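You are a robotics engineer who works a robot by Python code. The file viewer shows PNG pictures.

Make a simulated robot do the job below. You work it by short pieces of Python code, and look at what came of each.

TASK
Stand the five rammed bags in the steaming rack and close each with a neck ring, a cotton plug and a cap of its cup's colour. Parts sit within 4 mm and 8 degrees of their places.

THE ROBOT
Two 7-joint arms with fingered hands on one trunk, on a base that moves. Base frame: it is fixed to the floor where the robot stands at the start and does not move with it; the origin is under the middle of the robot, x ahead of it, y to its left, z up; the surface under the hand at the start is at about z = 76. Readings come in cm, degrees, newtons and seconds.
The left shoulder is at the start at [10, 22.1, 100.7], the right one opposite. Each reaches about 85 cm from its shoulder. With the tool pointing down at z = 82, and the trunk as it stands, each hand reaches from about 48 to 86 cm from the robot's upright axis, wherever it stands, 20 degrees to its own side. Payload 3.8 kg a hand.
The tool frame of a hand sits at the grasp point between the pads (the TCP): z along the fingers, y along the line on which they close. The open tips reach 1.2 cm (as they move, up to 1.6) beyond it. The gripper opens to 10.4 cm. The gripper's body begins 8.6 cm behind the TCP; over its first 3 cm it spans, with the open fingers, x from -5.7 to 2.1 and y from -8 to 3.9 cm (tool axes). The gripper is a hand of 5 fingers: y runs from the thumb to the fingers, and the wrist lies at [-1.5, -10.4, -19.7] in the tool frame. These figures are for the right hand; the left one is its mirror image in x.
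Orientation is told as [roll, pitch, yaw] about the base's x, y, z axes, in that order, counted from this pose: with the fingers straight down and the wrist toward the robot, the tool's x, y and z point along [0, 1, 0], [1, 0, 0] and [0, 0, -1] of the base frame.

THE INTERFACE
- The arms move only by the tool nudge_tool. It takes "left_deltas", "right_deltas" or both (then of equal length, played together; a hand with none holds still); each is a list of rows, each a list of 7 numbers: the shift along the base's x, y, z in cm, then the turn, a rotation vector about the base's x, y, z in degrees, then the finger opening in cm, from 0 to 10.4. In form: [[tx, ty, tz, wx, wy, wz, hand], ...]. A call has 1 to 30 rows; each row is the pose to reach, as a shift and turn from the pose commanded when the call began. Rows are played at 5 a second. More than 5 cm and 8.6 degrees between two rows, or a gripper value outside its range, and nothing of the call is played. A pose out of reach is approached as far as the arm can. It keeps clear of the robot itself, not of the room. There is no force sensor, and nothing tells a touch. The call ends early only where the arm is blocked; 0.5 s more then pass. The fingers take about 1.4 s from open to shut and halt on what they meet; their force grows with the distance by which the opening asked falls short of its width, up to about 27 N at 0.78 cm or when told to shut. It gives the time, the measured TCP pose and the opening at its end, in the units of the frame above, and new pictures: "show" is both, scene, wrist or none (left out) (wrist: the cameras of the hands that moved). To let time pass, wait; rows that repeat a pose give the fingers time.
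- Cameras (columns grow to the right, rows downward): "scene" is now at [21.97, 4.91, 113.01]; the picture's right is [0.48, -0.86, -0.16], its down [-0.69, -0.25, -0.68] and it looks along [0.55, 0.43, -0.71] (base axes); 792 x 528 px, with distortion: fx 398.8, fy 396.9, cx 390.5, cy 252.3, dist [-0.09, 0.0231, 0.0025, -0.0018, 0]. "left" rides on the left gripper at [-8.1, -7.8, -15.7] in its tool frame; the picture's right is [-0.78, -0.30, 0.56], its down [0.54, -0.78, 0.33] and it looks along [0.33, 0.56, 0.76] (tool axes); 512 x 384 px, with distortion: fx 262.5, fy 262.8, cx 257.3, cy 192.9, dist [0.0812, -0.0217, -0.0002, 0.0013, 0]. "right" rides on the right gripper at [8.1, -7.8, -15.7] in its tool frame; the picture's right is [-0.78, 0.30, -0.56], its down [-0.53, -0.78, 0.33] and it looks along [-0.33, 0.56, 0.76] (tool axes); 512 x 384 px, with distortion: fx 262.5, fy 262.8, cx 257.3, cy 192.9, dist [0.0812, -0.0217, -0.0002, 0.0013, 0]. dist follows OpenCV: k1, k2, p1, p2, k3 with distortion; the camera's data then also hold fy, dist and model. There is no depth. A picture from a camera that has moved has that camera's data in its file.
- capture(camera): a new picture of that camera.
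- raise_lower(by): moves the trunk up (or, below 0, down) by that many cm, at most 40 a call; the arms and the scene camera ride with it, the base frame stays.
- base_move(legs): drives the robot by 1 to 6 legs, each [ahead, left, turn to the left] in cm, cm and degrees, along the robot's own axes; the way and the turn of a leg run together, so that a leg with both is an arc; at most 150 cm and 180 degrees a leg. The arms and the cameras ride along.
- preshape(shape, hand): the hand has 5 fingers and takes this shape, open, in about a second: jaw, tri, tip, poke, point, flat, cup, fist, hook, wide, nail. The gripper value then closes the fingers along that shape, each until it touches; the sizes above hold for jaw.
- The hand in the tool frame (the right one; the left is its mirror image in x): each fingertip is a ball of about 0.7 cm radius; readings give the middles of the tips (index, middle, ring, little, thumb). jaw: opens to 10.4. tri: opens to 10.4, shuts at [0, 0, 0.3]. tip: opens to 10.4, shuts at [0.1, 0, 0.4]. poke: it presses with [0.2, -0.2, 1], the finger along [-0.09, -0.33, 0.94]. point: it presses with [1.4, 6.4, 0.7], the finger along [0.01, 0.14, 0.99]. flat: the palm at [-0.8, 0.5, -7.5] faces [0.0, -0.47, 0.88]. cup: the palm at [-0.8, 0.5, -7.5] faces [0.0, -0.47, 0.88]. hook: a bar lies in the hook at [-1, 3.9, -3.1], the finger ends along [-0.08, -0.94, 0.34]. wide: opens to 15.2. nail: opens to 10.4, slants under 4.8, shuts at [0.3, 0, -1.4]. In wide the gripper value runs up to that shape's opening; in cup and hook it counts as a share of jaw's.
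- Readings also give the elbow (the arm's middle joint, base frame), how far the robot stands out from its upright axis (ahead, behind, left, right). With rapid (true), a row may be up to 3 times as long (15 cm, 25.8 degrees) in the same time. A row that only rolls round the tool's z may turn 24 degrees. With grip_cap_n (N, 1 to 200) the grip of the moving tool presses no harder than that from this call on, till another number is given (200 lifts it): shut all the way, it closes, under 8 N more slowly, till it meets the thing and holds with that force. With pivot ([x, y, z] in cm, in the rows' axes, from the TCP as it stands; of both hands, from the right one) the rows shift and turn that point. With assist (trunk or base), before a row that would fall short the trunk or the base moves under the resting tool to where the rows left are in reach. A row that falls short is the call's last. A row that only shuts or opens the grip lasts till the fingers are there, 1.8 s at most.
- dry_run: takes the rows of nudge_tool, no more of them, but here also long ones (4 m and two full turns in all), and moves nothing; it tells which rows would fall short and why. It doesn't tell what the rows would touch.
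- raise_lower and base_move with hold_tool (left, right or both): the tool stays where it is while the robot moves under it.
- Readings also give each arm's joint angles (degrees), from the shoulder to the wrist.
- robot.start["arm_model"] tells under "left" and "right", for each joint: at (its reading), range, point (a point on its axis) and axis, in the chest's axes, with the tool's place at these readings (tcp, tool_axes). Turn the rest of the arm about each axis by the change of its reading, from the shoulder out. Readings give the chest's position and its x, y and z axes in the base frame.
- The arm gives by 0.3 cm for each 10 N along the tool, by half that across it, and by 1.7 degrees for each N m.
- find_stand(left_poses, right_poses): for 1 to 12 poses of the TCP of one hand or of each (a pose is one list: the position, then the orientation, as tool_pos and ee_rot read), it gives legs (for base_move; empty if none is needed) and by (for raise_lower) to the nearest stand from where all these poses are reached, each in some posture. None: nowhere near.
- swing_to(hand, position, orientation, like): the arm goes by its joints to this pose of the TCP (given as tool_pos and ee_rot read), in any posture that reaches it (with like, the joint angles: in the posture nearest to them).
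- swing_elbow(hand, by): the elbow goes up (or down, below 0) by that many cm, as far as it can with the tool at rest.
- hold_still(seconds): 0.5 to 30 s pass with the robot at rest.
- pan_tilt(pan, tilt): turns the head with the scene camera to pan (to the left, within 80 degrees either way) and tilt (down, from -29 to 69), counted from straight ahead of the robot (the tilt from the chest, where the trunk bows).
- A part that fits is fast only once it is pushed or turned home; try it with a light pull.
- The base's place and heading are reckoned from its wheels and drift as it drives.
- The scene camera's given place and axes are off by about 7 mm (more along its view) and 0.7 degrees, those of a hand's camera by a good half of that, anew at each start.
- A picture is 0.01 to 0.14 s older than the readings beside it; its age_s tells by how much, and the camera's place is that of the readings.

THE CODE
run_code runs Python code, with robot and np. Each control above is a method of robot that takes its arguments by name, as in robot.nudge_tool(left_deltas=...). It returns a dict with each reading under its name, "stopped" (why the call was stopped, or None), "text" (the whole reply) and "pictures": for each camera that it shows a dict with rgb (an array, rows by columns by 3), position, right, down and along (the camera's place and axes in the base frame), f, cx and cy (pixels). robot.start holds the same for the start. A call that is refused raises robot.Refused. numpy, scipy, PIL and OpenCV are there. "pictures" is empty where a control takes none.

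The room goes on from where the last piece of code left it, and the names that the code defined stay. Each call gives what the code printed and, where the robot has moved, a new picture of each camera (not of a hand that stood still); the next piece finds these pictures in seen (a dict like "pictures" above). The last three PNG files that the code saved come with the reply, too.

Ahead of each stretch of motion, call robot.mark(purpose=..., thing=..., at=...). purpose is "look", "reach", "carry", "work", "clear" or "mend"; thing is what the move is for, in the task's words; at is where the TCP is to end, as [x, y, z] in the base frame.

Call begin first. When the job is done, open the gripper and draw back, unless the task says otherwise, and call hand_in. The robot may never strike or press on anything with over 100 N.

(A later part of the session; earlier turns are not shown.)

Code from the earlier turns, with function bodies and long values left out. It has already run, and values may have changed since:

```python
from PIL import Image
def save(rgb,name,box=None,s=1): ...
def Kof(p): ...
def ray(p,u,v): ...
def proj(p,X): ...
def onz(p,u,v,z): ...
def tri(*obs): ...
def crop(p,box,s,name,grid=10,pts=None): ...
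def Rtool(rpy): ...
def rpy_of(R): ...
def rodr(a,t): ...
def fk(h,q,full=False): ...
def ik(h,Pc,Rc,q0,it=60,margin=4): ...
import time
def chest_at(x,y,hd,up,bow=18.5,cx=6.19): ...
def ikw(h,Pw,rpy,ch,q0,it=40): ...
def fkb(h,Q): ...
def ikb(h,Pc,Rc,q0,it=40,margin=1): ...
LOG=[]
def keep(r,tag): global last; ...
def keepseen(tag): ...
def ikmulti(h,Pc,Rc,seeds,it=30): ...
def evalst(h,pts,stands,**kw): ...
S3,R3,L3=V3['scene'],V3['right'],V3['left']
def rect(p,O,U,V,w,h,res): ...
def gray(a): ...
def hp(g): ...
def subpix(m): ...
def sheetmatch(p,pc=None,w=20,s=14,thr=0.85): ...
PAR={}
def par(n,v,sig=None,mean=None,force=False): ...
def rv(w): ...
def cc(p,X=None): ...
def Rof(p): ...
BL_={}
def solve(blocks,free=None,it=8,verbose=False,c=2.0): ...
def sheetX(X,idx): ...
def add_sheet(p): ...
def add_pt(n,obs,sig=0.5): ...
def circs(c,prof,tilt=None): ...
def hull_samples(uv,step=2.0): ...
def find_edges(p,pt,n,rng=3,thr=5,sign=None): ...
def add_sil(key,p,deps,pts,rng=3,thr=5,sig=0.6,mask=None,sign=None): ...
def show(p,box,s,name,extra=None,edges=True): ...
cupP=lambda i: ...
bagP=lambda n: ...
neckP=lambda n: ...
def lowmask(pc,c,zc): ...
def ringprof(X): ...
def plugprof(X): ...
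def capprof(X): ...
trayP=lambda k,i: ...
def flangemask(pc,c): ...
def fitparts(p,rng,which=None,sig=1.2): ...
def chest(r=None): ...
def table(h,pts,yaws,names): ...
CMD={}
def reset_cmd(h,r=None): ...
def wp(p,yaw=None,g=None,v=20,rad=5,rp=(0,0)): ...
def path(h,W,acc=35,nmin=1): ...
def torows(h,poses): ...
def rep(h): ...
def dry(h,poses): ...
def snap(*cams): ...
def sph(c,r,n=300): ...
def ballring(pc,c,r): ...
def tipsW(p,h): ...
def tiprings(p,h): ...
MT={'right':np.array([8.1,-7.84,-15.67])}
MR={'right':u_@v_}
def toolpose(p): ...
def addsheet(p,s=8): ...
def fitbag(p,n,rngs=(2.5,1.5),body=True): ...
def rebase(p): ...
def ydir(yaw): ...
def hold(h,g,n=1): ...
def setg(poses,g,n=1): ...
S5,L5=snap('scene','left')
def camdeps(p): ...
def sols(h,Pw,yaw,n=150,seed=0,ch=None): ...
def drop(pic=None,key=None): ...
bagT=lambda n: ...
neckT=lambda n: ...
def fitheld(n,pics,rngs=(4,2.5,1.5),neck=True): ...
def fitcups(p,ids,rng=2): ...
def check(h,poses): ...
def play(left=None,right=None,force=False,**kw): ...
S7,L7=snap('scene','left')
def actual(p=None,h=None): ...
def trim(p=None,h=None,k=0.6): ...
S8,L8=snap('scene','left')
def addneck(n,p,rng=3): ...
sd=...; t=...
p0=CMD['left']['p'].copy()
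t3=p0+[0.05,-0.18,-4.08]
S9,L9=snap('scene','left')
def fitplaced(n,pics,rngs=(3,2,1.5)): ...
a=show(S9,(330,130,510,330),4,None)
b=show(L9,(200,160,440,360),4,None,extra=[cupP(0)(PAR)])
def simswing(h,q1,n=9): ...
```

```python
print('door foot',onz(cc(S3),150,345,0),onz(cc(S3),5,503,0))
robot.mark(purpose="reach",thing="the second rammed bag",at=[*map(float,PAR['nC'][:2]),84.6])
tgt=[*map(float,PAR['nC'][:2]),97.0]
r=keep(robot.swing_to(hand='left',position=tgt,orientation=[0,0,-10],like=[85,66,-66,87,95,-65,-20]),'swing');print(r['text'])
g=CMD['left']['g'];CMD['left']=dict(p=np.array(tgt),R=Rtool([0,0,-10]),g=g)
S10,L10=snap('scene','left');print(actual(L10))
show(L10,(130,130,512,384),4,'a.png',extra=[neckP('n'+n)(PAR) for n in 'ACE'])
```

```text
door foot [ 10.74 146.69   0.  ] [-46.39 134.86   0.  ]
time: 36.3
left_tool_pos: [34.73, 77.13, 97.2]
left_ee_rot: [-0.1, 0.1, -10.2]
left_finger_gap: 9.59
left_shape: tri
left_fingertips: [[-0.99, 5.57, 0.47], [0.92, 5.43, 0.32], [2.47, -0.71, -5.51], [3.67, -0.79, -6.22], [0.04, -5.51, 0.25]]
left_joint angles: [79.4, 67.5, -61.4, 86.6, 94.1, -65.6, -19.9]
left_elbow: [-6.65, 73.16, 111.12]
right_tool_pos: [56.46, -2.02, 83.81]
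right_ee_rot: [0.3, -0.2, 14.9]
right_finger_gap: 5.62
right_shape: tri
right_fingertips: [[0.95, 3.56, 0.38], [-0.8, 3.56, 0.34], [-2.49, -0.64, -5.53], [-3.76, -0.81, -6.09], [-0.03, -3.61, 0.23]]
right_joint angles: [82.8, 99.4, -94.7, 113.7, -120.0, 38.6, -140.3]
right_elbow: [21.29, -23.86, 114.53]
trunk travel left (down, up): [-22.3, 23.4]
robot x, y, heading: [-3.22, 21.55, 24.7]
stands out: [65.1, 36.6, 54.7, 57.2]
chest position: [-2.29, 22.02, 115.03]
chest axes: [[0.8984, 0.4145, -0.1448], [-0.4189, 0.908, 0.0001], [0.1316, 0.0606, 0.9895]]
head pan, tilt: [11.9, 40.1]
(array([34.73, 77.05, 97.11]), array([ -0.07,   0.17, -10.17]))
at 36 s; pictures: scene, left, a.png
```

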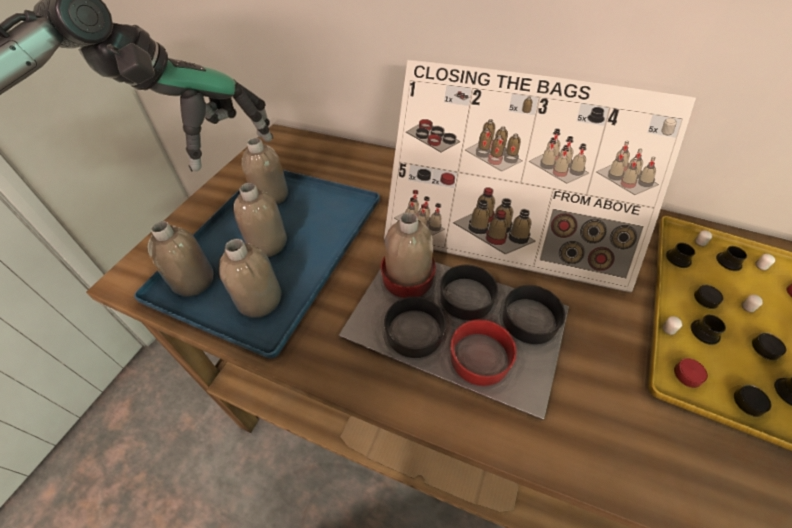

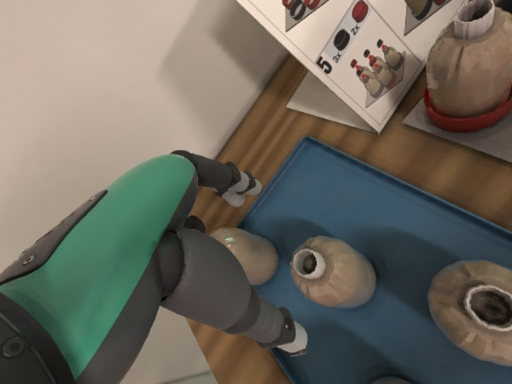

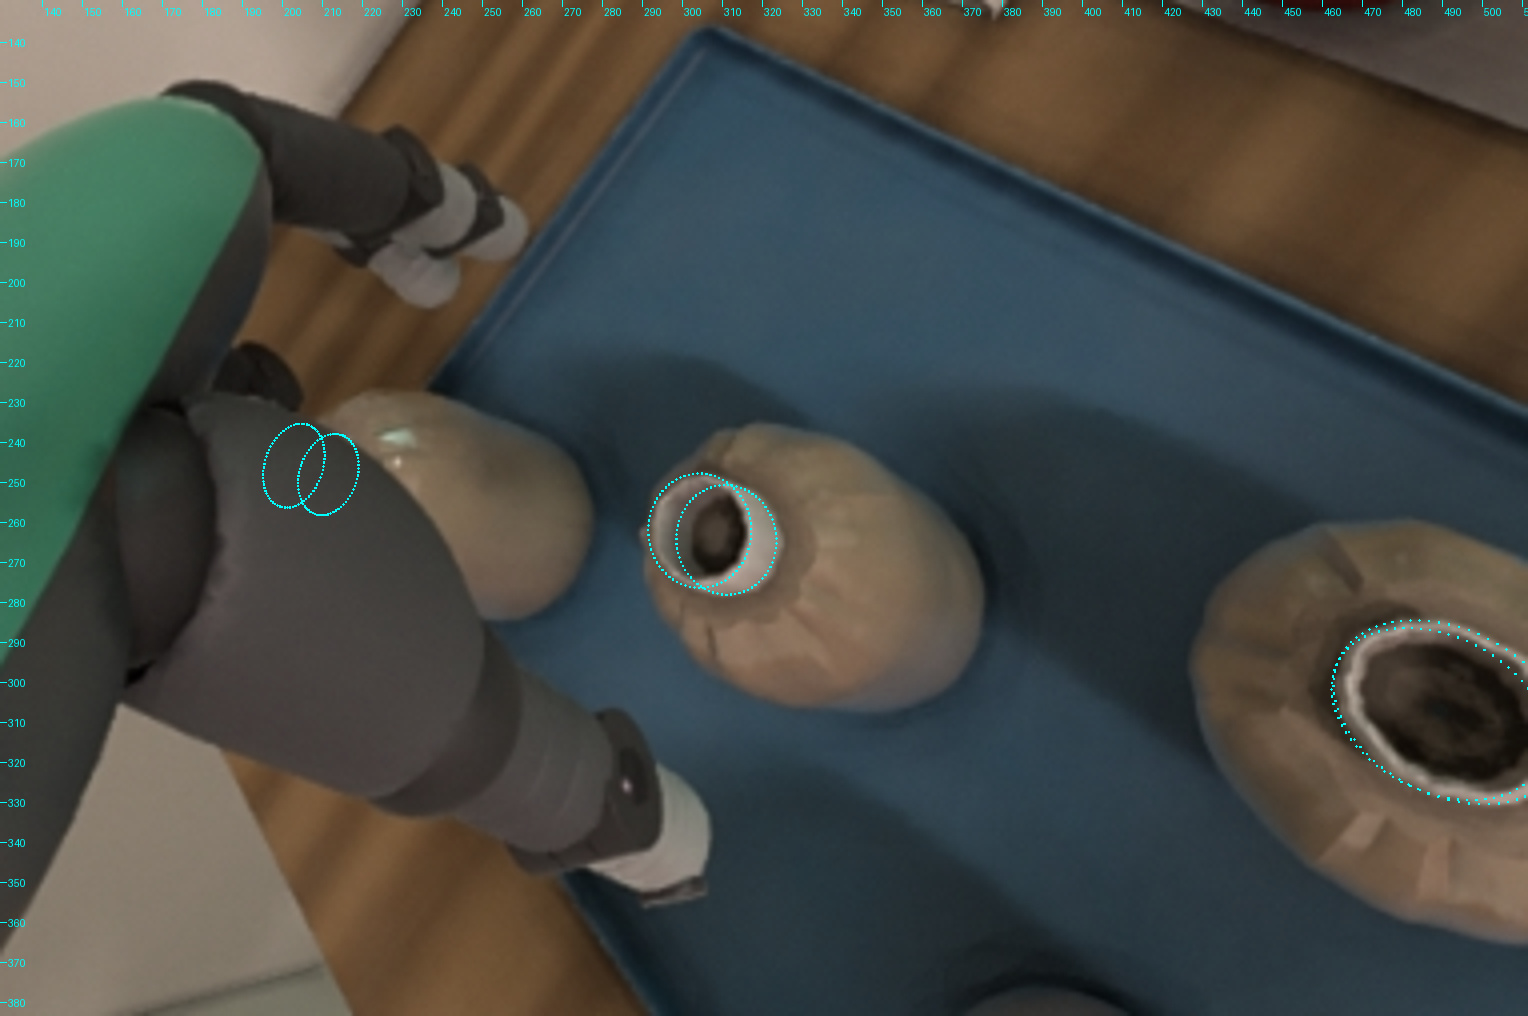

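```python
def refine(free_extra=(),pics=None,it=2,verbose=False):
    return solve(list(BL_.values()),verbose=verbose,it=it)
addsheet(L10);addsheet(S10);fitbag(L10,'C');fitbag(L10,'A',body=False);fitcups(S10,[1,2,3,4])
for n in 'ABC': fitbag(S10,n,(1.5,))
sd=refine();print([ (n,PAR['n'+n]) for n in 'ABCE'])
def grip_bag(n,yaw,what):
    tg=np.r_[PAR['n'+n][:2],PAR['n'+n][2]-4.75]
    robot.mark(purpose="reach",thing=what,at=tg.tolist())
    play(left=path('left',[wp(tg+[0,0,6],yaw,9.5,v=16,rad=1),wp(tg,yaw,9.2,v=10)]))
    trim(h='left',k=0.5)
    R_=Rtool([0,0,yaw]);play(left=[(tg,R_,8.2),(tg,R_,0),(tg,R_,0)])
    return tg
def carry_path(tg,i,yaw0,yaw1,lift=15.5):
    e=np.r_[PAR['cup%d'%i],88.7]+0.1*ydir(yaw1)
    return path('left',[wp(tg+[0,0,lift],yaw0,v=16,rad=7),wp([*e[:2],tg[2]+lift],yaw1,v=20,rad=7),wp(e,yaw1,v=12)],acc=28),e
tg=np.r_[PAR['nC'][:2],84.6];e=np.r_[PAR['cup2'],88.7]
print(check('left',path('left',[wp(tg,-10),wp(tg+[0,0,15.5]),wp([*e[:2],100],-5),wp(e,-5),wp(e-[0,0,4],-5)])))
trim(L10,k=.5)
tg=grip_bag('C',-10,'the second rammed bag')
assert last['left_finger_gap']>5.5
pl,e=carry_path(tg,2,-10,-5)
robot.mark(purpose="carry",thing="the second rammed bag, to the far right cup of the steaming rack",at=[e[0],e[1],84.7])
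play(left=pl)
def measure_held(n,i,cupsS,cupsL):
    S,L=snap('scene','left');print([addsheet(p) for p in(S,L)]);fitcups(S,cupsS);fitcups(L,cupsL)
    t,_=actual(L);par(n,[*(t+[-.15,0,4.75]),0,0],[.5,.5,.3,1.5,1.5],force=True);names=[S['name'],L['name']]
    for rng in(4,3,2):
        for p in(S,L):
            addneck(n,p,rng);add_sil('b'+n,p,[n],bagT(n),rng,thr=5,sig=1.2,mask=lowmask(cc(p),PAR[n][:3],-7))
        sd=solve([b for k,b in BL_.items() if k[1] in names],free=[n]+['e_'+a for a in names],it=4)
    bot=PAR[n][:3]+rv(np.r_[PAR[n][3:],0])@[0,0,-13];print(PAR[n],'bottom',bot,'cup',PAR['cup%d'%i],'tcp',t)
    u,v=proj(cc(S),bot+[0,0,5])[0].astype(int)
    a=show(S,(u-90,v-100,u+90,v+100),4,None,extra=[cupP(i)(PAR)]);b=show(L,(160,160,400,360),4,None,extra=[cupP(i)(PAR)]);Image.fromarray(np.hstack([a,b])).save('a.png')
    return bot
bot=measure_held('h2',2,[1,3,4],[4])
```

```text
[('A', array([25.53, 68.68, 89.35])), ('B', array([21.48, 81.06, 89.35])), ('C', array([34.75, 77.09, 89.38])), ('E', array([44.27, 86.86, 89.27]))]
(True, 'every row is in reach')
left t 38.3 pos [34.8, 77.22, 84.59] err [ 0.05  0.13 -0.04] rot [0.2, -0.1, -10.2] gap 9.4 q [68.8, 66.3, -67.4, 83.8, 94.0, -49.5, -25.4] chest z 114.79
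   tips [[-0.87, 5.34, 0.38], [0.88, 5.3, 0.36], [2.54, -0.72, -5.57], [3.57, -0.85, -6.16], [0.04, -5.43, 0.31]]
left t 40.4 pos [34.68, 77.0, 84.5] err [-0.07 -0.09 -0.13] rot [0.1, -0.1, -10.2] gap 6.65 q [68.7, 66.6, -67.4, 84.4, 93.8, -49.4, -24.9] chest z 114.79
   tips [[-0.84, 4.07, 0.36], [0.87, 4.16, 0.47], [2.47, -0.69, -5.87], [3.56, -0.88, -6.5], [-0.01, -3.91, 0.43]]
left t 45.5 pos [47.0, 32.68, 88.64] err [ 0.08  0.13 -0.06] rot [0.1, -0.2, -5.2] gap 5.88 q [82.8, 15.8, -83.7, 96.3, 46.1, -70.0, 53.8] chest z 114.97
   tips [[-0.89, 3.94, 0.29], [0.94, 3.97, 0.38], [2.58, -0.53, -6.48], [3.67, -0.59, -7.03], [-0.07, -3.89, 0.26]]
[20, 15]
[46.93 32.62 93.25  0.1   0.41] bottom [46.84 32.64 80.25] cup [46.82 32.56] tcp [47.06 32.57 88.63]
at 45 s; pictures: scene, left, a.png
```

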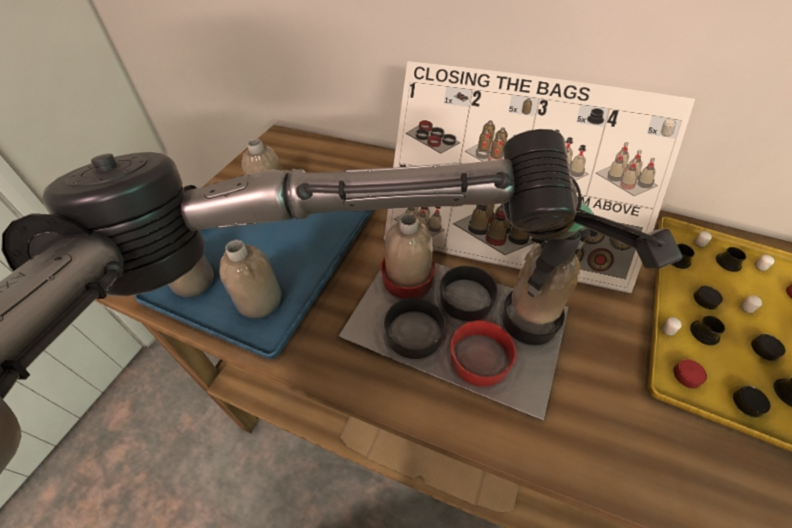

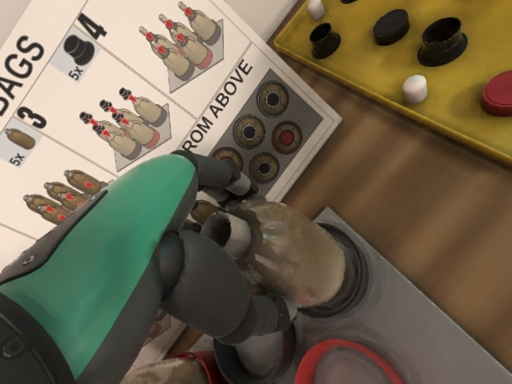

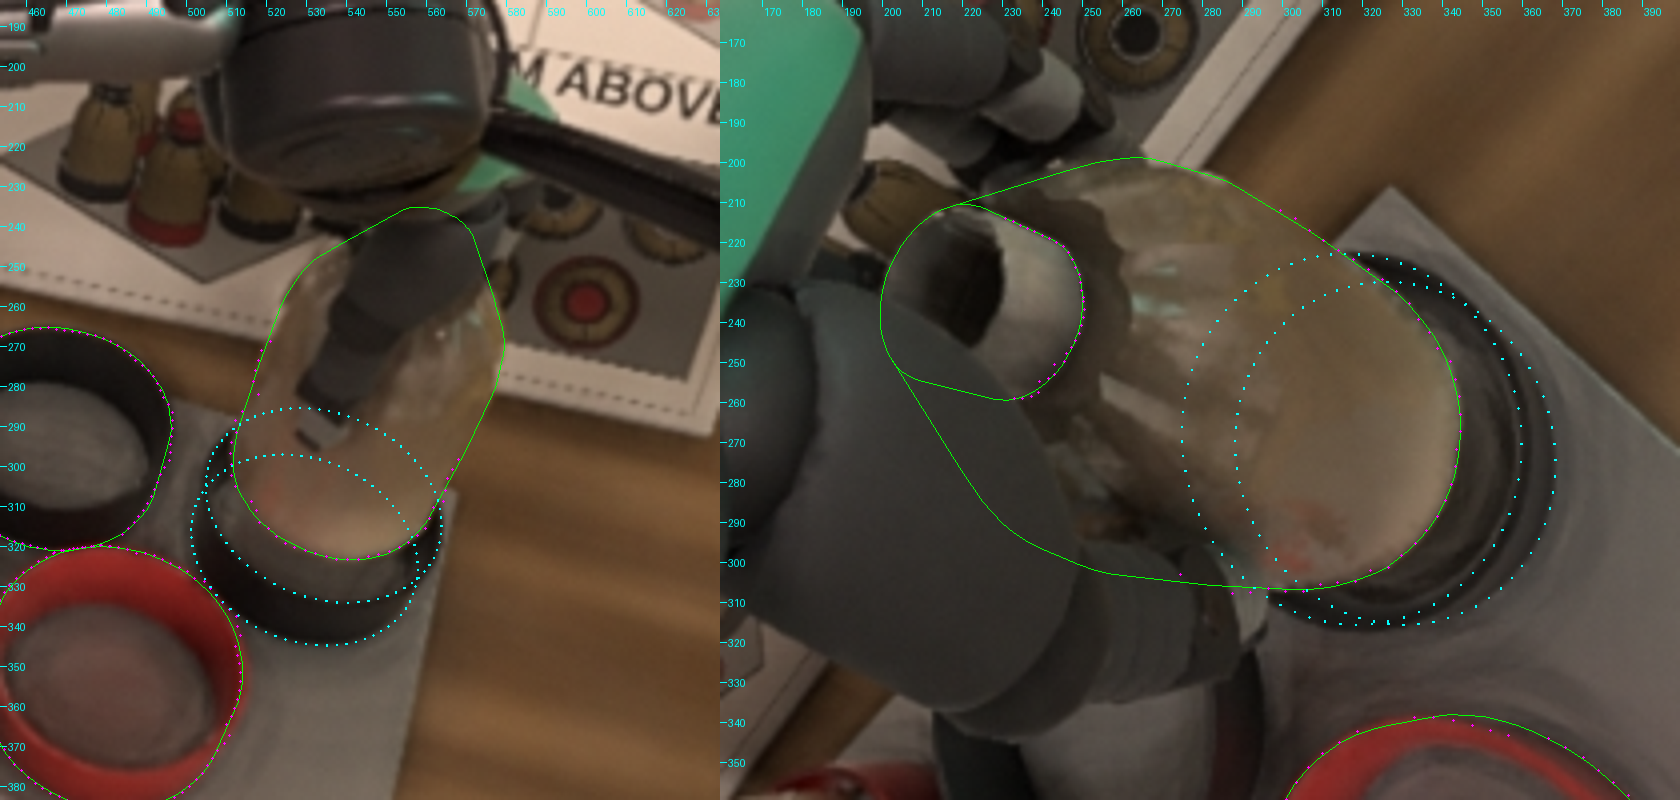

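```python
def set_bag(i,bot,what,g=8.6):
    p0=CMD['left']['p'].copy();t3=p0+np.r_[PAR['cup%d'%i]-bot[:2],76.42-bot[2]]
    robot.mark(purpose="carry",thing=what,at=t3.tolist())
    play(left=path('left',[wp([*t3[:2],p0[2]-0.7],v=5,rad=.5),wp(t3+[0,0,.6],v=6,rad=.3),wp(t3,v=2.5)]))
    robot.mark(purpose="clear",thing=what,at=[t3[0],t3[1],95.0])
    play(left=hold('left',g),quiet=True);return t3
def next_bag(t3,n,yaw,what,via=None):
    tg=np.r_[PAR['n'+n][:2],PAR['n'+n][2]-4.75]
    robot.mark(purpose="reach",thing=what,at=tg.tolist())
    W=[wp([*t3[:2],98.5],g=9.2,v=16,rad=6)]+(via or [])+[wp([*tg[:2],98.5],yaw,9.6,v=22,rad=6),wp(tg,yaw,9.3,v=11)]
    play(left=path('left',W));return tg
t3=set_bag(2,bot,'the second rammed bag, into the far right cup of the steaming rack')
tg=next_bag(t3,'E',15,'the third rammed bag')
S11,L11=snap('scene','left');addsheet(S11);addsheet(L11);fitcups(S11,[1,3,4]);print(actual(L11),tg)
par('b2',[*PAR['cup2'],89.52,0,0],[1,1,.05,.3,.3],force=True);fitplaced('b2',[S11])
a=show(S11,(380,190,600,390),4,None);b=show(L11,(160,160,400,360),4,None,extra=[bagP('nE')(PAR)[::3]]);Image.fromarray(np.hstack([a,b])).save('a.png')
```

```text
left t 46.7 pos [46.86, 32.38, 84.86] err [-0.05 -0.1  -0.01] rot [0.0, -0.2, -5.2] gap 5.88 q [80.2, 15.4, -86.8, 94.8, 42.7, -66.5, 55.5] chest z 114.92
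   tips [[-0.89, 3.94, 0.29], [0.94, 3.97, 0.38], [2.58, -0.53, -6.48], [3.67, -0.59, -7.03], [-0.07, -3.89, 0.26]]
left t 53.5 pos [44.24, 86.92, 84.39] err [-0.03  0.06 -0.13] rot [0.0, 0.0, 14.9] gap 9.25 q [78.4, 40.8, -66.4, 41.8, 81.4, -49.4, -14.8] chest z 114.97
   tips [[-0.8, 5.14, 0.4], [0.89, 5.31, 0.42], [2.5, -0.71, -5.62], [3.69, -0.84, -6.19], [-0.02, -5.1, 0.33]]
(array([44.3 , 86.96, 84.38]), array([-0.03, -0.08, 14.89])) [44.27 86.86 84.52]
b2 [46.74 32.5  89.53 -0.01 -0.02] off cup [-0.08 -0.06]
at 54 s; pictures: scene, left, a.png
```

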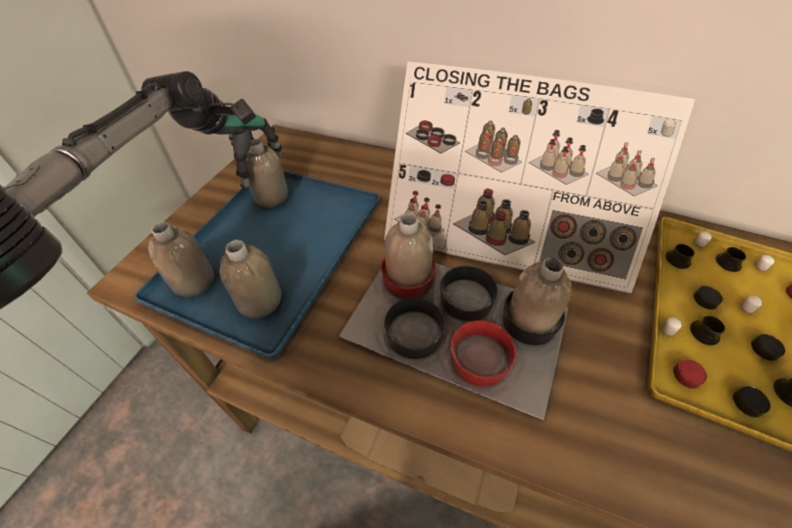

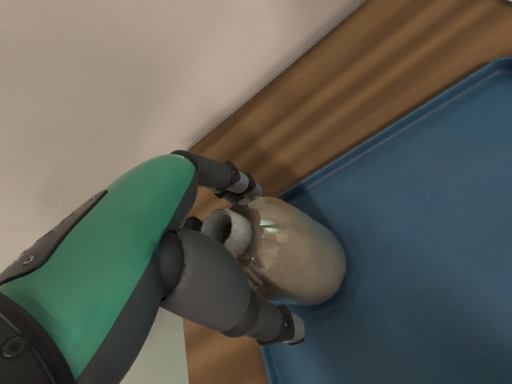

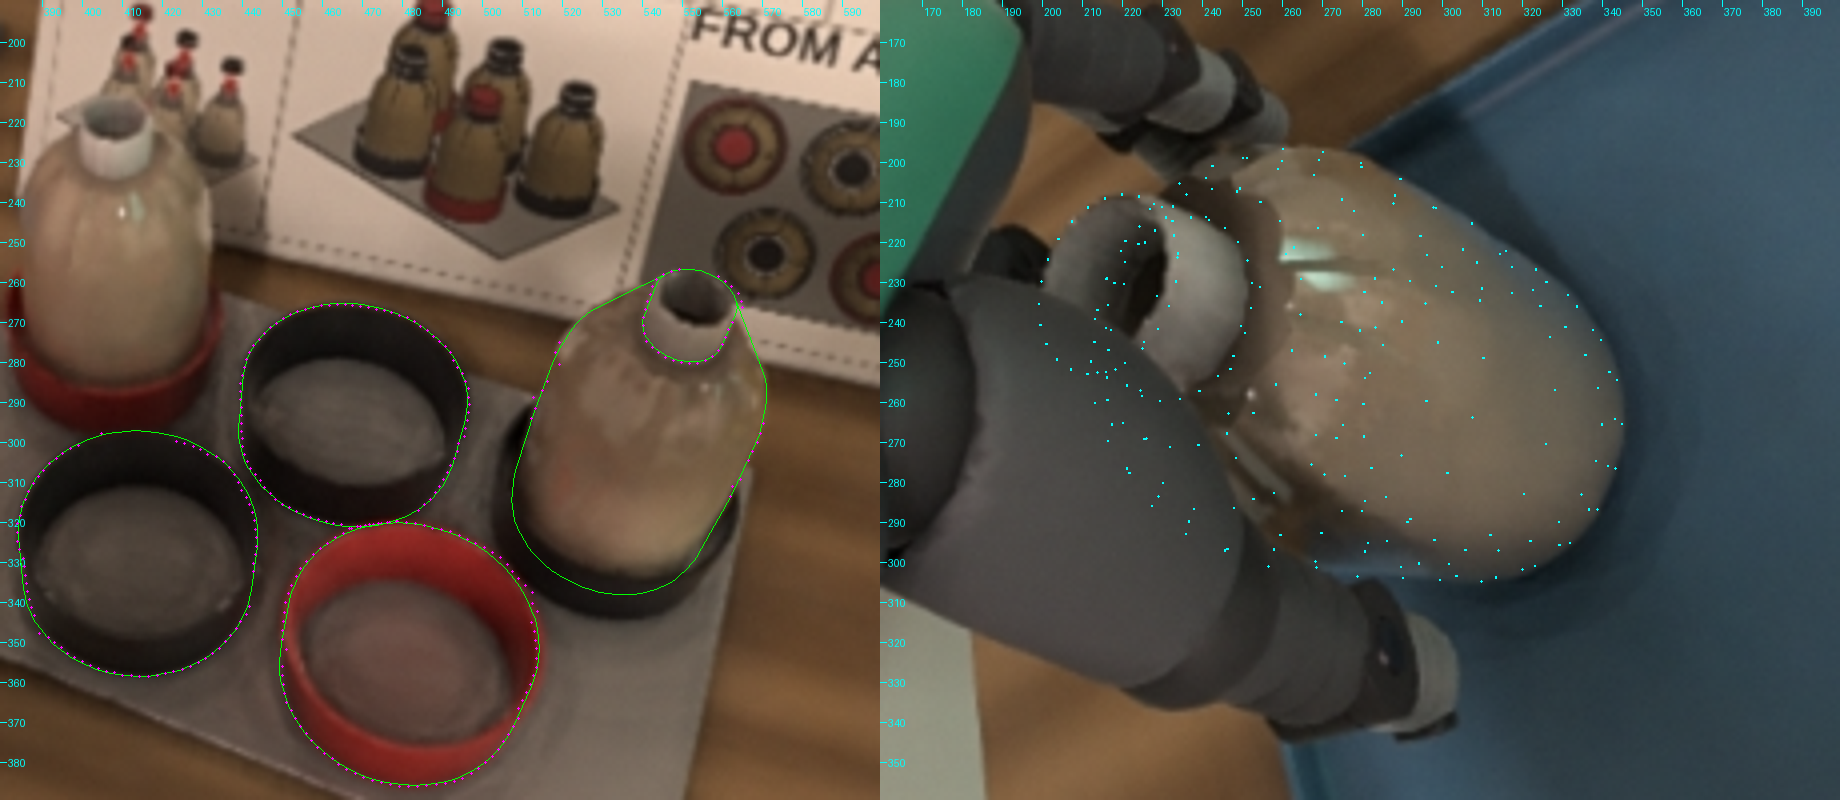

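```python
def close_and_carry(tg,yaw0,i,yaw1,what,pl=None):
    R_=Rtool([0,0,yaw0]);play(left=[(tg,R_,8.2),(tg,R_,0),(tg,R_,0)],quiet=True)
    assert last['left_finger_gap']>5.5
    if pl is None: pl,e=carry_path(tg,i,yaw0,yaw1)
    else: pl=pl()
    robot.mark(purpose="carry",thing=what,at=[*map(float,PAR['cup%d'%i]),84.7])
    play(left=pl)
trim(L11,k=.5)
close_and_carry(tg,15,1,8,'the third rammed bag, to the far middle cup of the steaming rack')
bot=measure_held('h3',1,[3,4],[4])
```

```text
left t 60.7 pos [44.9, 42.38, 88.6] err [-0.04 -0.03 -0.1 ] rot [-0.4, 0.1, 8.1] gap 5.86 q [82.0, 29.5, -82.1, 104.5, 44.7, -73.4, 61.1] chest z 114.95
   tips [[-0.88, 4.13, 0.43], [0.89, 4.05, 0.38], [2.54, -0.5, -6.48], [3.75, -0.6, -7.11], [-0.01, -3.83, 0.29]]
[27, 23]
[44.96 42.14 93.28  1.14  0.37] bottom [44.87 42.4  80.28] cup [44.84 42.39] tcp [44.98 42.39 88.55]
at 61 s; pictures: scene, left, a.png
```

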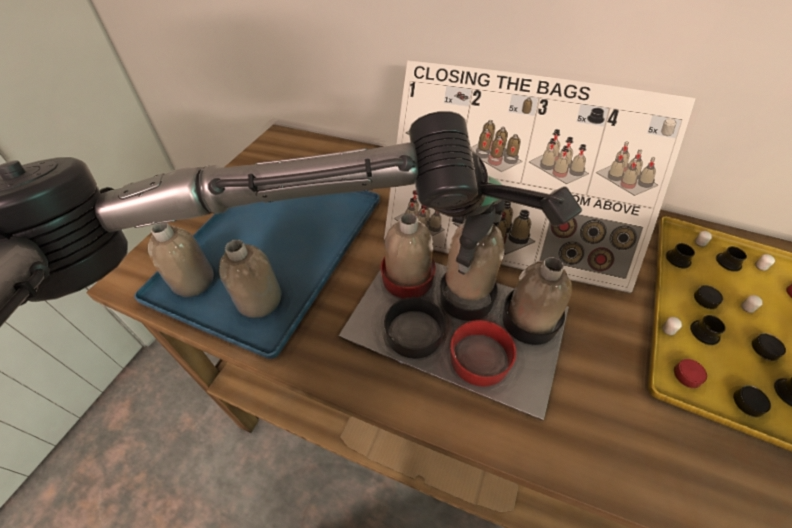

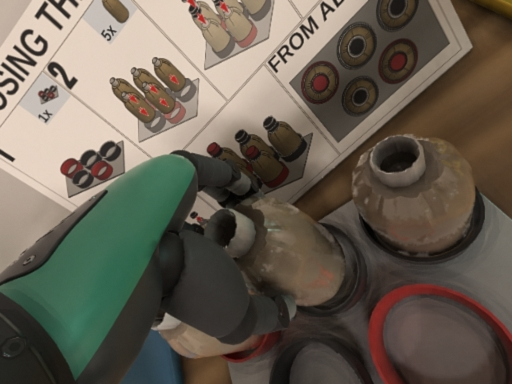

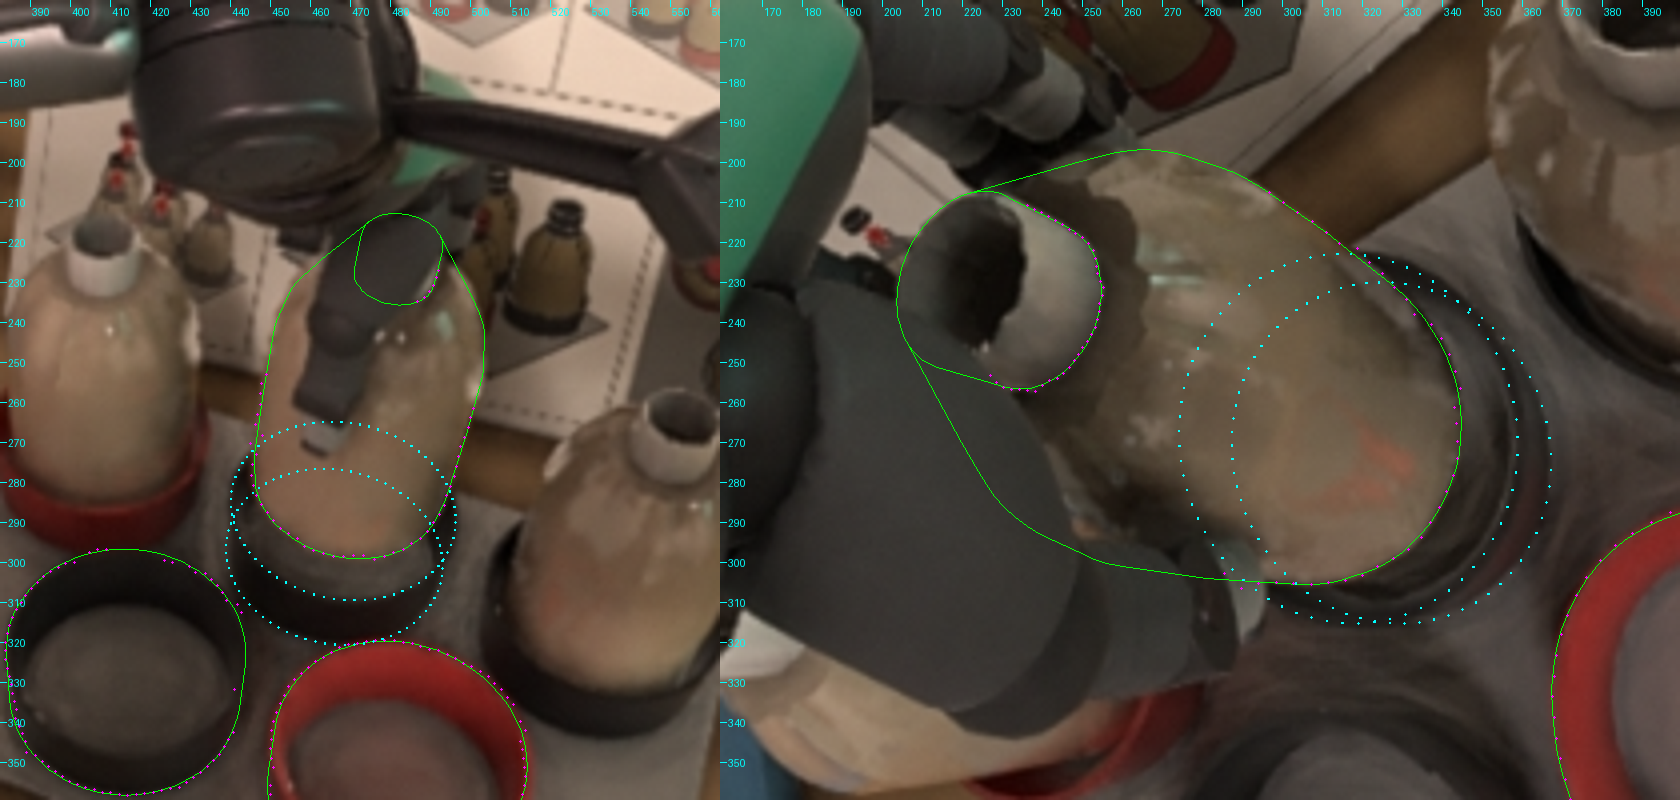

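```python
t3=set_bag(1,bot,'the third rammed bag, into the far middle cup of the steaming rack')
A_,B_=PAR['nA'][:2],PAR['nB'][:2];c3,c4=PAR['cup3'],PAR['cup4']
def longdry(h,L):
    poses=[(np.array(p[:3],float),Rtool([0,0,p[3]]),CMD[h]['g']) for p in L]
    return robot.dry_run(**{h+'_deltas':torows(h,poses)})['text'].split('\n')[0]
for y in(-50,-35):
    print(y,longdry('left',[[*t3[:2],97,8],[*A_,97,y],[*A_,84.6,y],[*A_,90,y],[31,48,90,y],[*c4,90,-50],[*c4,84.7,-50],[*c4,97,-50],[*B_,97,y],[*B_,84.6,y],[*B_,90,y],[*c3,90,-49],[*c3,84.7,-49],[*c3,97,-49]]))
```

```text
left t 62.0 pos [44.95, 42.28, 84.82] err [ 0.04 -0.13 -0.02] rot [-0.4, 0.1, 8.1] gap 5.74 q [79.5, 29.3, -85.2, 102.9, 41.0, -69.7, 62.6] chest z 114.9
   tips [[-0.88, 4.13, 0.43], [0.89, 4.05, 0.38], [2.47, -0.39, -6.54], [3.75, -0.6, -7.11], [-0.12, -3.72, 0.32]]
-50 every row is in reach
-35 every row is in reach
at 64 s; pictures: scene, left
```

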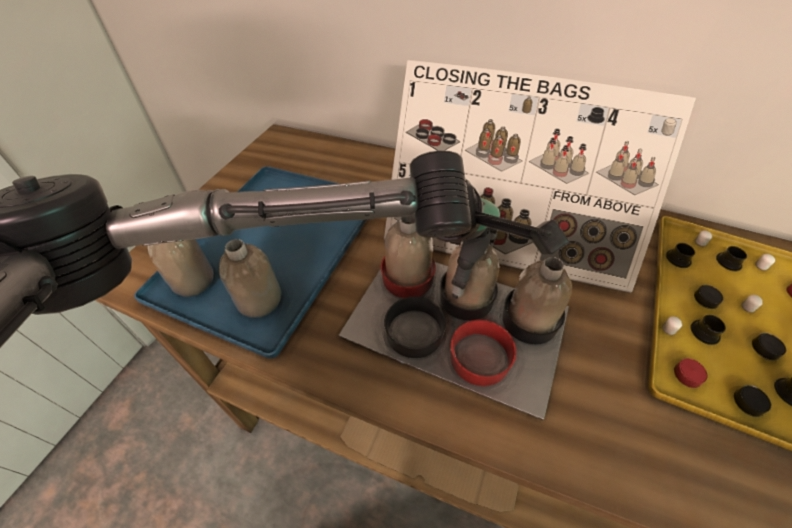

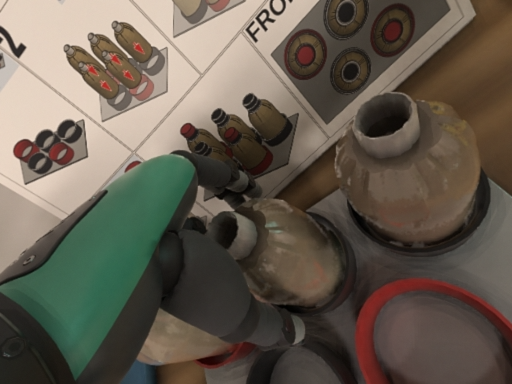

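```python
tg=next_bag(t3,'A',-48,'the fourth rammed bag')
S12,L12=snap('scene','left');addsheet(S12);addsheet(L12);fitcups(S12,[3,4]);print(actual(L12),tg)
par('b1',[*PAR['cup1'],89.52,0,0],[1,1,.05,.3,.3],force=True);fitplaced('b1',[S12])
trim(L12,k=.5)
def lowpath(tg,i,via,yaw):
    e=np.r_[PAR['cup%d'%i],88.7]+0.1*ydir(yaw)
    return path('left',[wp(tg+[0,0,5.6],v=12,rad=3),wp([*via,90.4],yaw,v=18,rad=10),wp(e+[0,0,1.7],yaw,v=16,rad=1.5),wp(e,yaw,v=8)],acc=28)
close_and_carry(tg,-48,4,-50,'the fourth rammed bag, to the near right cup of the steaming rack',pl=lambda:lowpath(tg,4,[31,47],-50))
bot=measure_held('h4',4,[3],[])
```

```text
left t 67.7 pos [25.35, 68.7, 84.7] err [-0.18  0.02  0.1 ] rot [-0.1, -0.1, -47.6] gap 9.56 q [67.7, 78.4, -71.4, 99.9, 115.5, -59.0, -63.5] chest z 114.8
   tips [[-0.76, 5.03, 0.48], [0.91, 5.33, 0.4], [2.43, -0.75, -5.45], [3.57, -0.83, -6.2], [-0.03, -5.54, 0.32]]
(array([25.4 , 68.56, 84.71]), array([ -0.11,  -0.15, -47.7 ])) [25.53 68.68 84.6 ]
b1 [44.8  42.21 89.53  0.02 -0.02] off cup [-0.05 -0.19]
left t 73.4 pos [37.35, 35.94, 88.57] err [ 0.23  0.22 -0.13] rot [0.0, 0.1, -50.1] gap 6.69 q [77.9, 35.8, -78.6, 110.7, 76.0, -58.1, -2.7] chest z 115.1
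   tips [[-0.84, 4.33, 0.7], [0.81, 4.07, 0.37], [2.5, -0.46, -6.52], [3.74, -0.64, -7.0], [0.02, -3.78, 0.3]]
[37, 7]
[37.26 35.93 93.15  0.67 -0.27] bottom [37.32 36.08 80.16] cup [37.05 35.8 ] tcp [37.3  35.86 88.58]
at 73 s; pictures: scene, left, a.png
```

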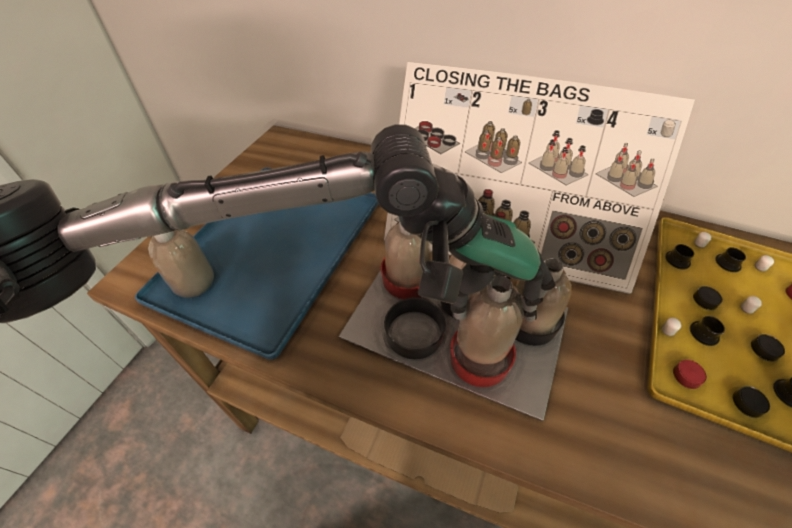

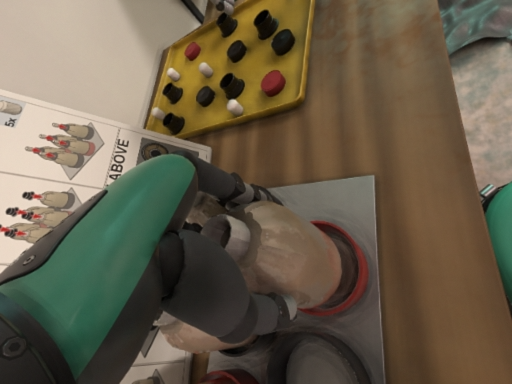

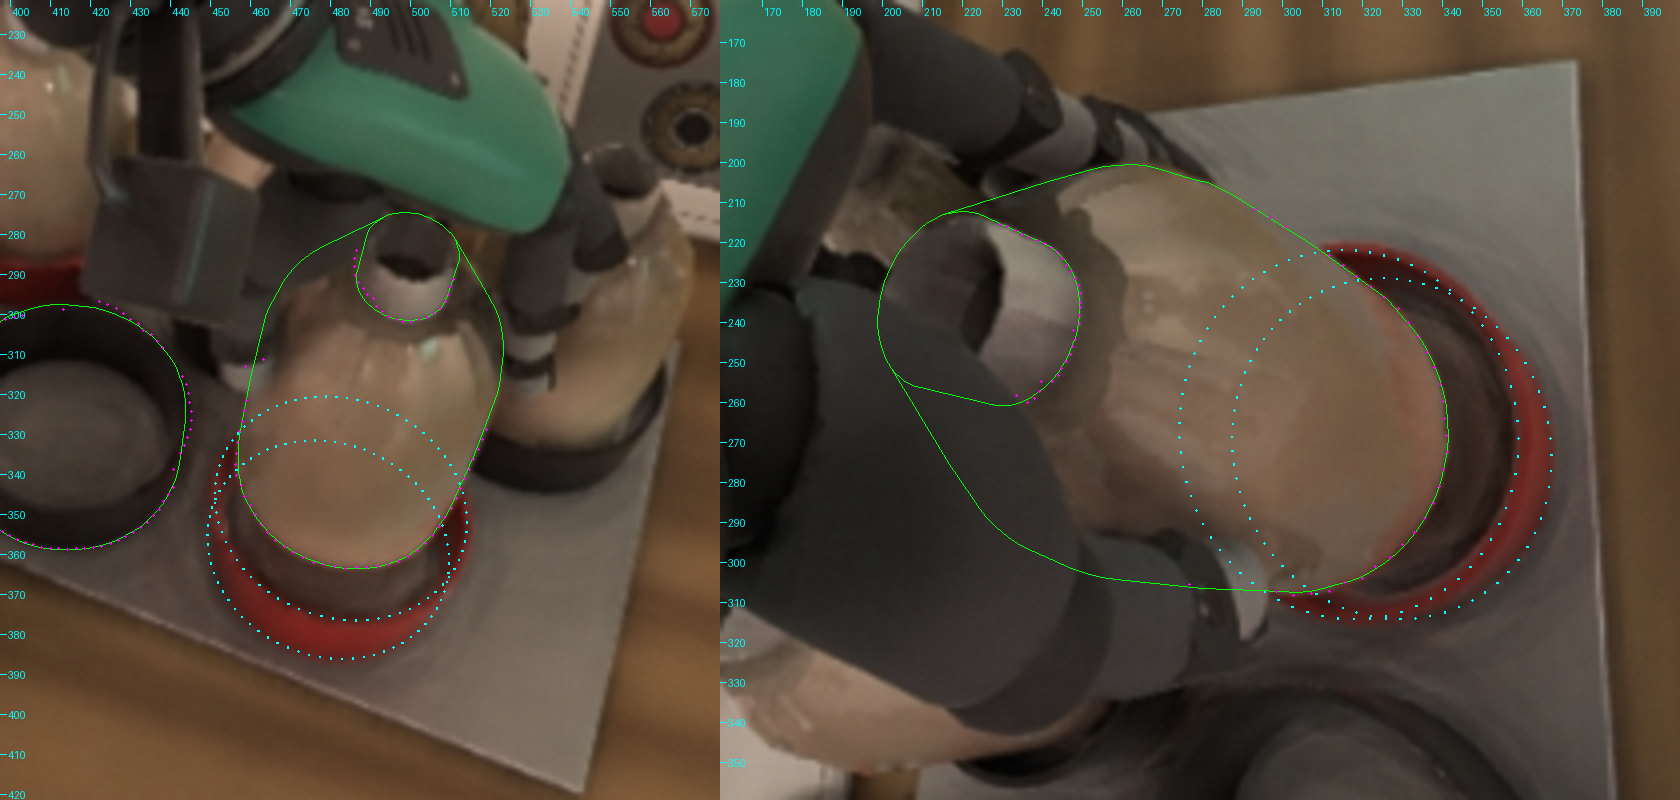

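```python
t3=set_bag(4,bot,'the fourth rammed bag, into the near right cup of the steaming rack',g=8.4)
tg=next_bag(t3,'B',-42,'the fifth rammed bag')
S13,L13=snap('scene','left');addsheet(S13);addsheet(L13);fitcups(S13,[3]);print(actual(L13),tg)
par('b4',[*PAR['cup4'],89.52,0,0],[1,1,.05,.3,.3],force=True);fitplaced('b4',[S13])
trim(L13,k=.5)
close_and_carry(tg,-42,3,-49,'the fifth rammed bag, to the near left cup of the steaming rack',pl=lambda:lowpath(tg,3,[28.5,56],-49))
bot=measure_held('h5',3,[],[])
```

```text
left t 74.7 pos [36.81, 35.46, 84.96] err [-0.03  0.01 -0.  ] rot [0.0, 0.0, -50.1] gap 6.69 q [74.3, 35.6, -80.8, 109.9, 72.0, -54.8, -3.0] chest z 115.1
   tips [[-0.84, 4.33, 0.7], [0.81, 4.07, 0.37], [2.5, -0.46, -6.52], [3.74, -0.64, -7.0], [0.02, -3.78, 0.3]]
left t 81.3 pos [21.51, 81.17, 84.76] err [0.03 0.11 0.16] rot [0.0, 0.0, -42.3] gap 9.61 q [63.6, 78.8, -65.4, 78.6, 122.5, -68.5, -78.8] chest z 114.82
   tips [[-0.8, 5.06, 0.53], [0.88, 5.39, 0.42], [2.47, -0.73, -5.47], [3.63, -0.8, -6.19], [0.0, -5.38, 0.31]]
(array([21.48, 81.11, 84.69]), array([ -0.02,   0.05, -42.29])) [21.48 81.06 84.6 ]
b4 [36.94 35.53 89.53  0.   -0.  ] off cup [-0.11 -0.27]
left t 88.0 pos [35.16, 45.4, 88.7] err [ 0.06 -0.12  0.  ] rot [-0.3, 0.0, -48.7] gap 6.4 q [73.4, 50.4, -72.2, 112.8, 85.0, -58.6, -16.4] chest z 115.06
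   tips [[-0.77, 4.23, 0.57], [0.87, 4.43, 0.45], [2.46, -0.42, -6.46], [3.72, -0.55, -7.09], [0.04, -3.49, 0.32]]
[43, 21]
[35.38 45.27 93.09 -0.19  0.21] bottom [35.33 45.23 80.09] cup [35.04 45.6 ] tcp [35.11 45.42 88.65]
at 88 s; pictures: scene, left, a.png
```

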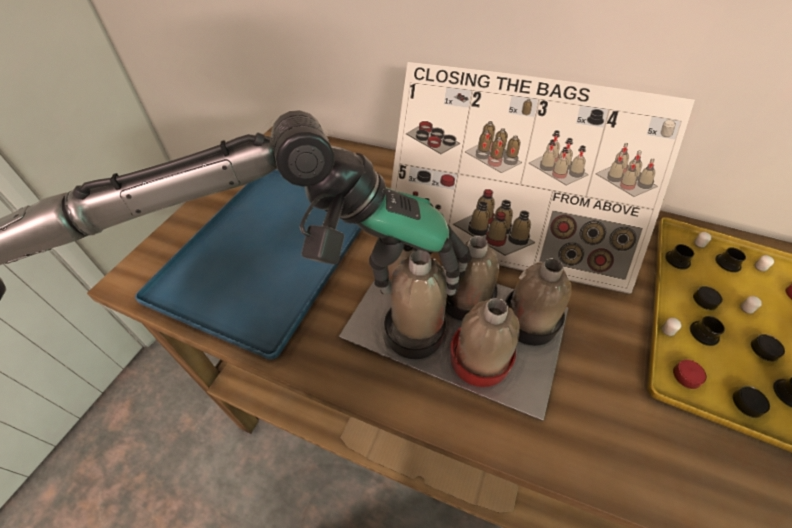

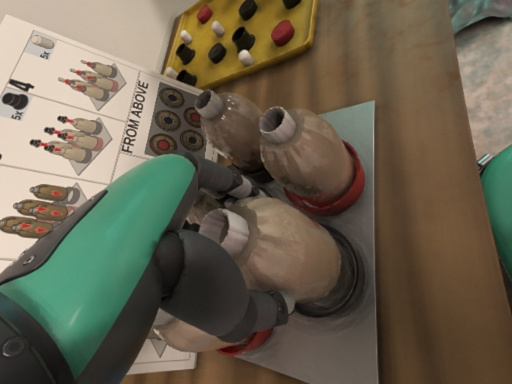

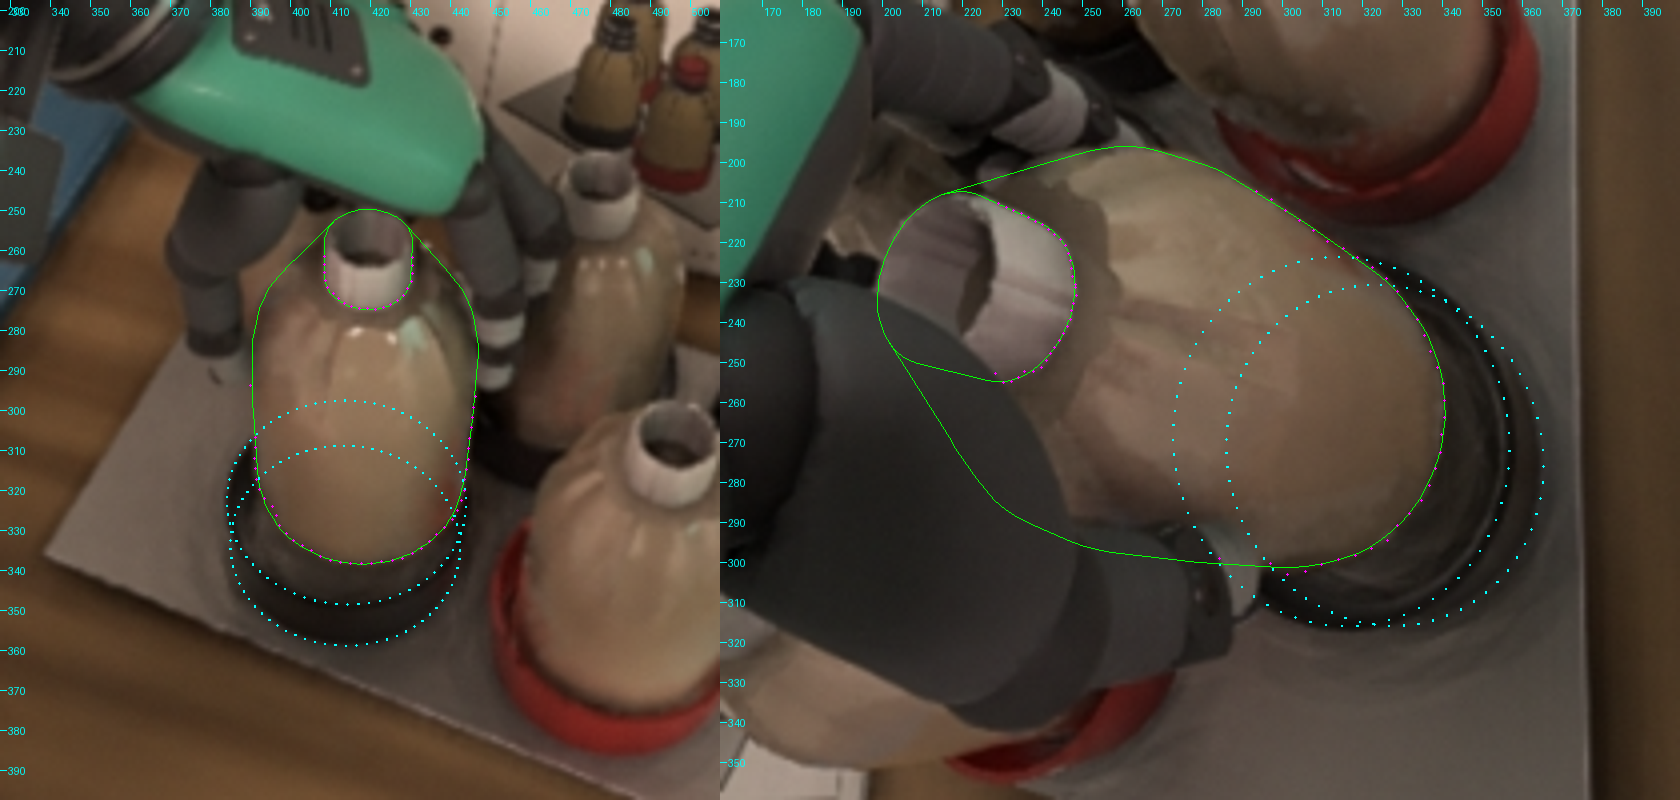

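```python
S14,L14=LOG[-2],LOG[-1];print(S14['name'],L14['name'])
t3=set_bag(3,bot+[-0.02,0.05,0],'the fifth rammed bag, into the near left cup of the steaming rack',g=8.3)
# where can the left hand wait so that its camera watches the necks?
for pos,yaw in[([27,62,97],-60),([28,64,97],-75),([30,66,97],-70),([32,68,96],-80),([26,58,97],-50),([36,70,95],-85)]:
    R_=Rtool([0,0,yaw]);pc=dict(L14);pc['position']=np.array(pos)+R_@MT['left'];pc['Rm']=MR['left']@R_.T
    print(pos,yaw,np.round(pc['position']),np.round(proj(pc,[[*PAR['cup%d'%i],90] for i in range(5)])).tolist(),longdry('left',[[*t3[:2],97,-49],[*pos,yaw]])[:60])
```

```text
S128 L129
left t 89.3 pos [34.76, 45.6, 84.77] err [-0.07 -0.24 -0.26] rot [-0.3, 0.0, -48.7] gap 6.4 q [71.0, 50.9, -75.3, 111.6, 82.9, -54.3, -18.5] chest z 115.08
   tips [[-0.77, 4.23, 0.57], [0.87, 4.43, 0.45], [2.46, -0.42, -6.46], [3.72, -0.55, -7.09], [0.04, -3.49, 0.32]]
[27, 62, 97] -60 [ 16.  65. 113.] [[201.0, 177.0], [205.0, 119.0], [208.0, 71.0], [254.0, 123.0], [252.0, 66.0]] every row is in reach
[28, 64, 97] -75 [ 18.  69. 113.] [[190.0, 193.0], [183.0, 142.0], [177.0, 101.0], [233.0, 131.0], [220.0, 87.0]] every row is in reach
[30, 66, 97] -70 [ 20.  71. 113.] [[207.0, 166.0], [202.0, 114.0], [198.0, 73.0], [254.0, 105.0], [243.0, 59.0]] every row is in reach
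[32, 68, 96] -80 [ 23.  74. 112.] [[199.0, 165.0], [187.0, 119.0], [177.0, 84.0], [239.0, 100.0], [221.0, 62.0]] every row is in reach
[26, 58, 97] -50 [ 15.  59. 113.] [[201.0, 184.0], [213.0, 121.0], [224.0, 67.0], [260.0, 139.0], [268.0, 73.0]] every row is in reach
[36, 70, 95] -85 [ 27.  77. 111.] [[206.0, 146.0], [189.0, 105.0], [176.0, 74.0], [243.0, 77.0], [220.0, 46.0]] every row is in reach
at 91 s; pictures: scene, left
```

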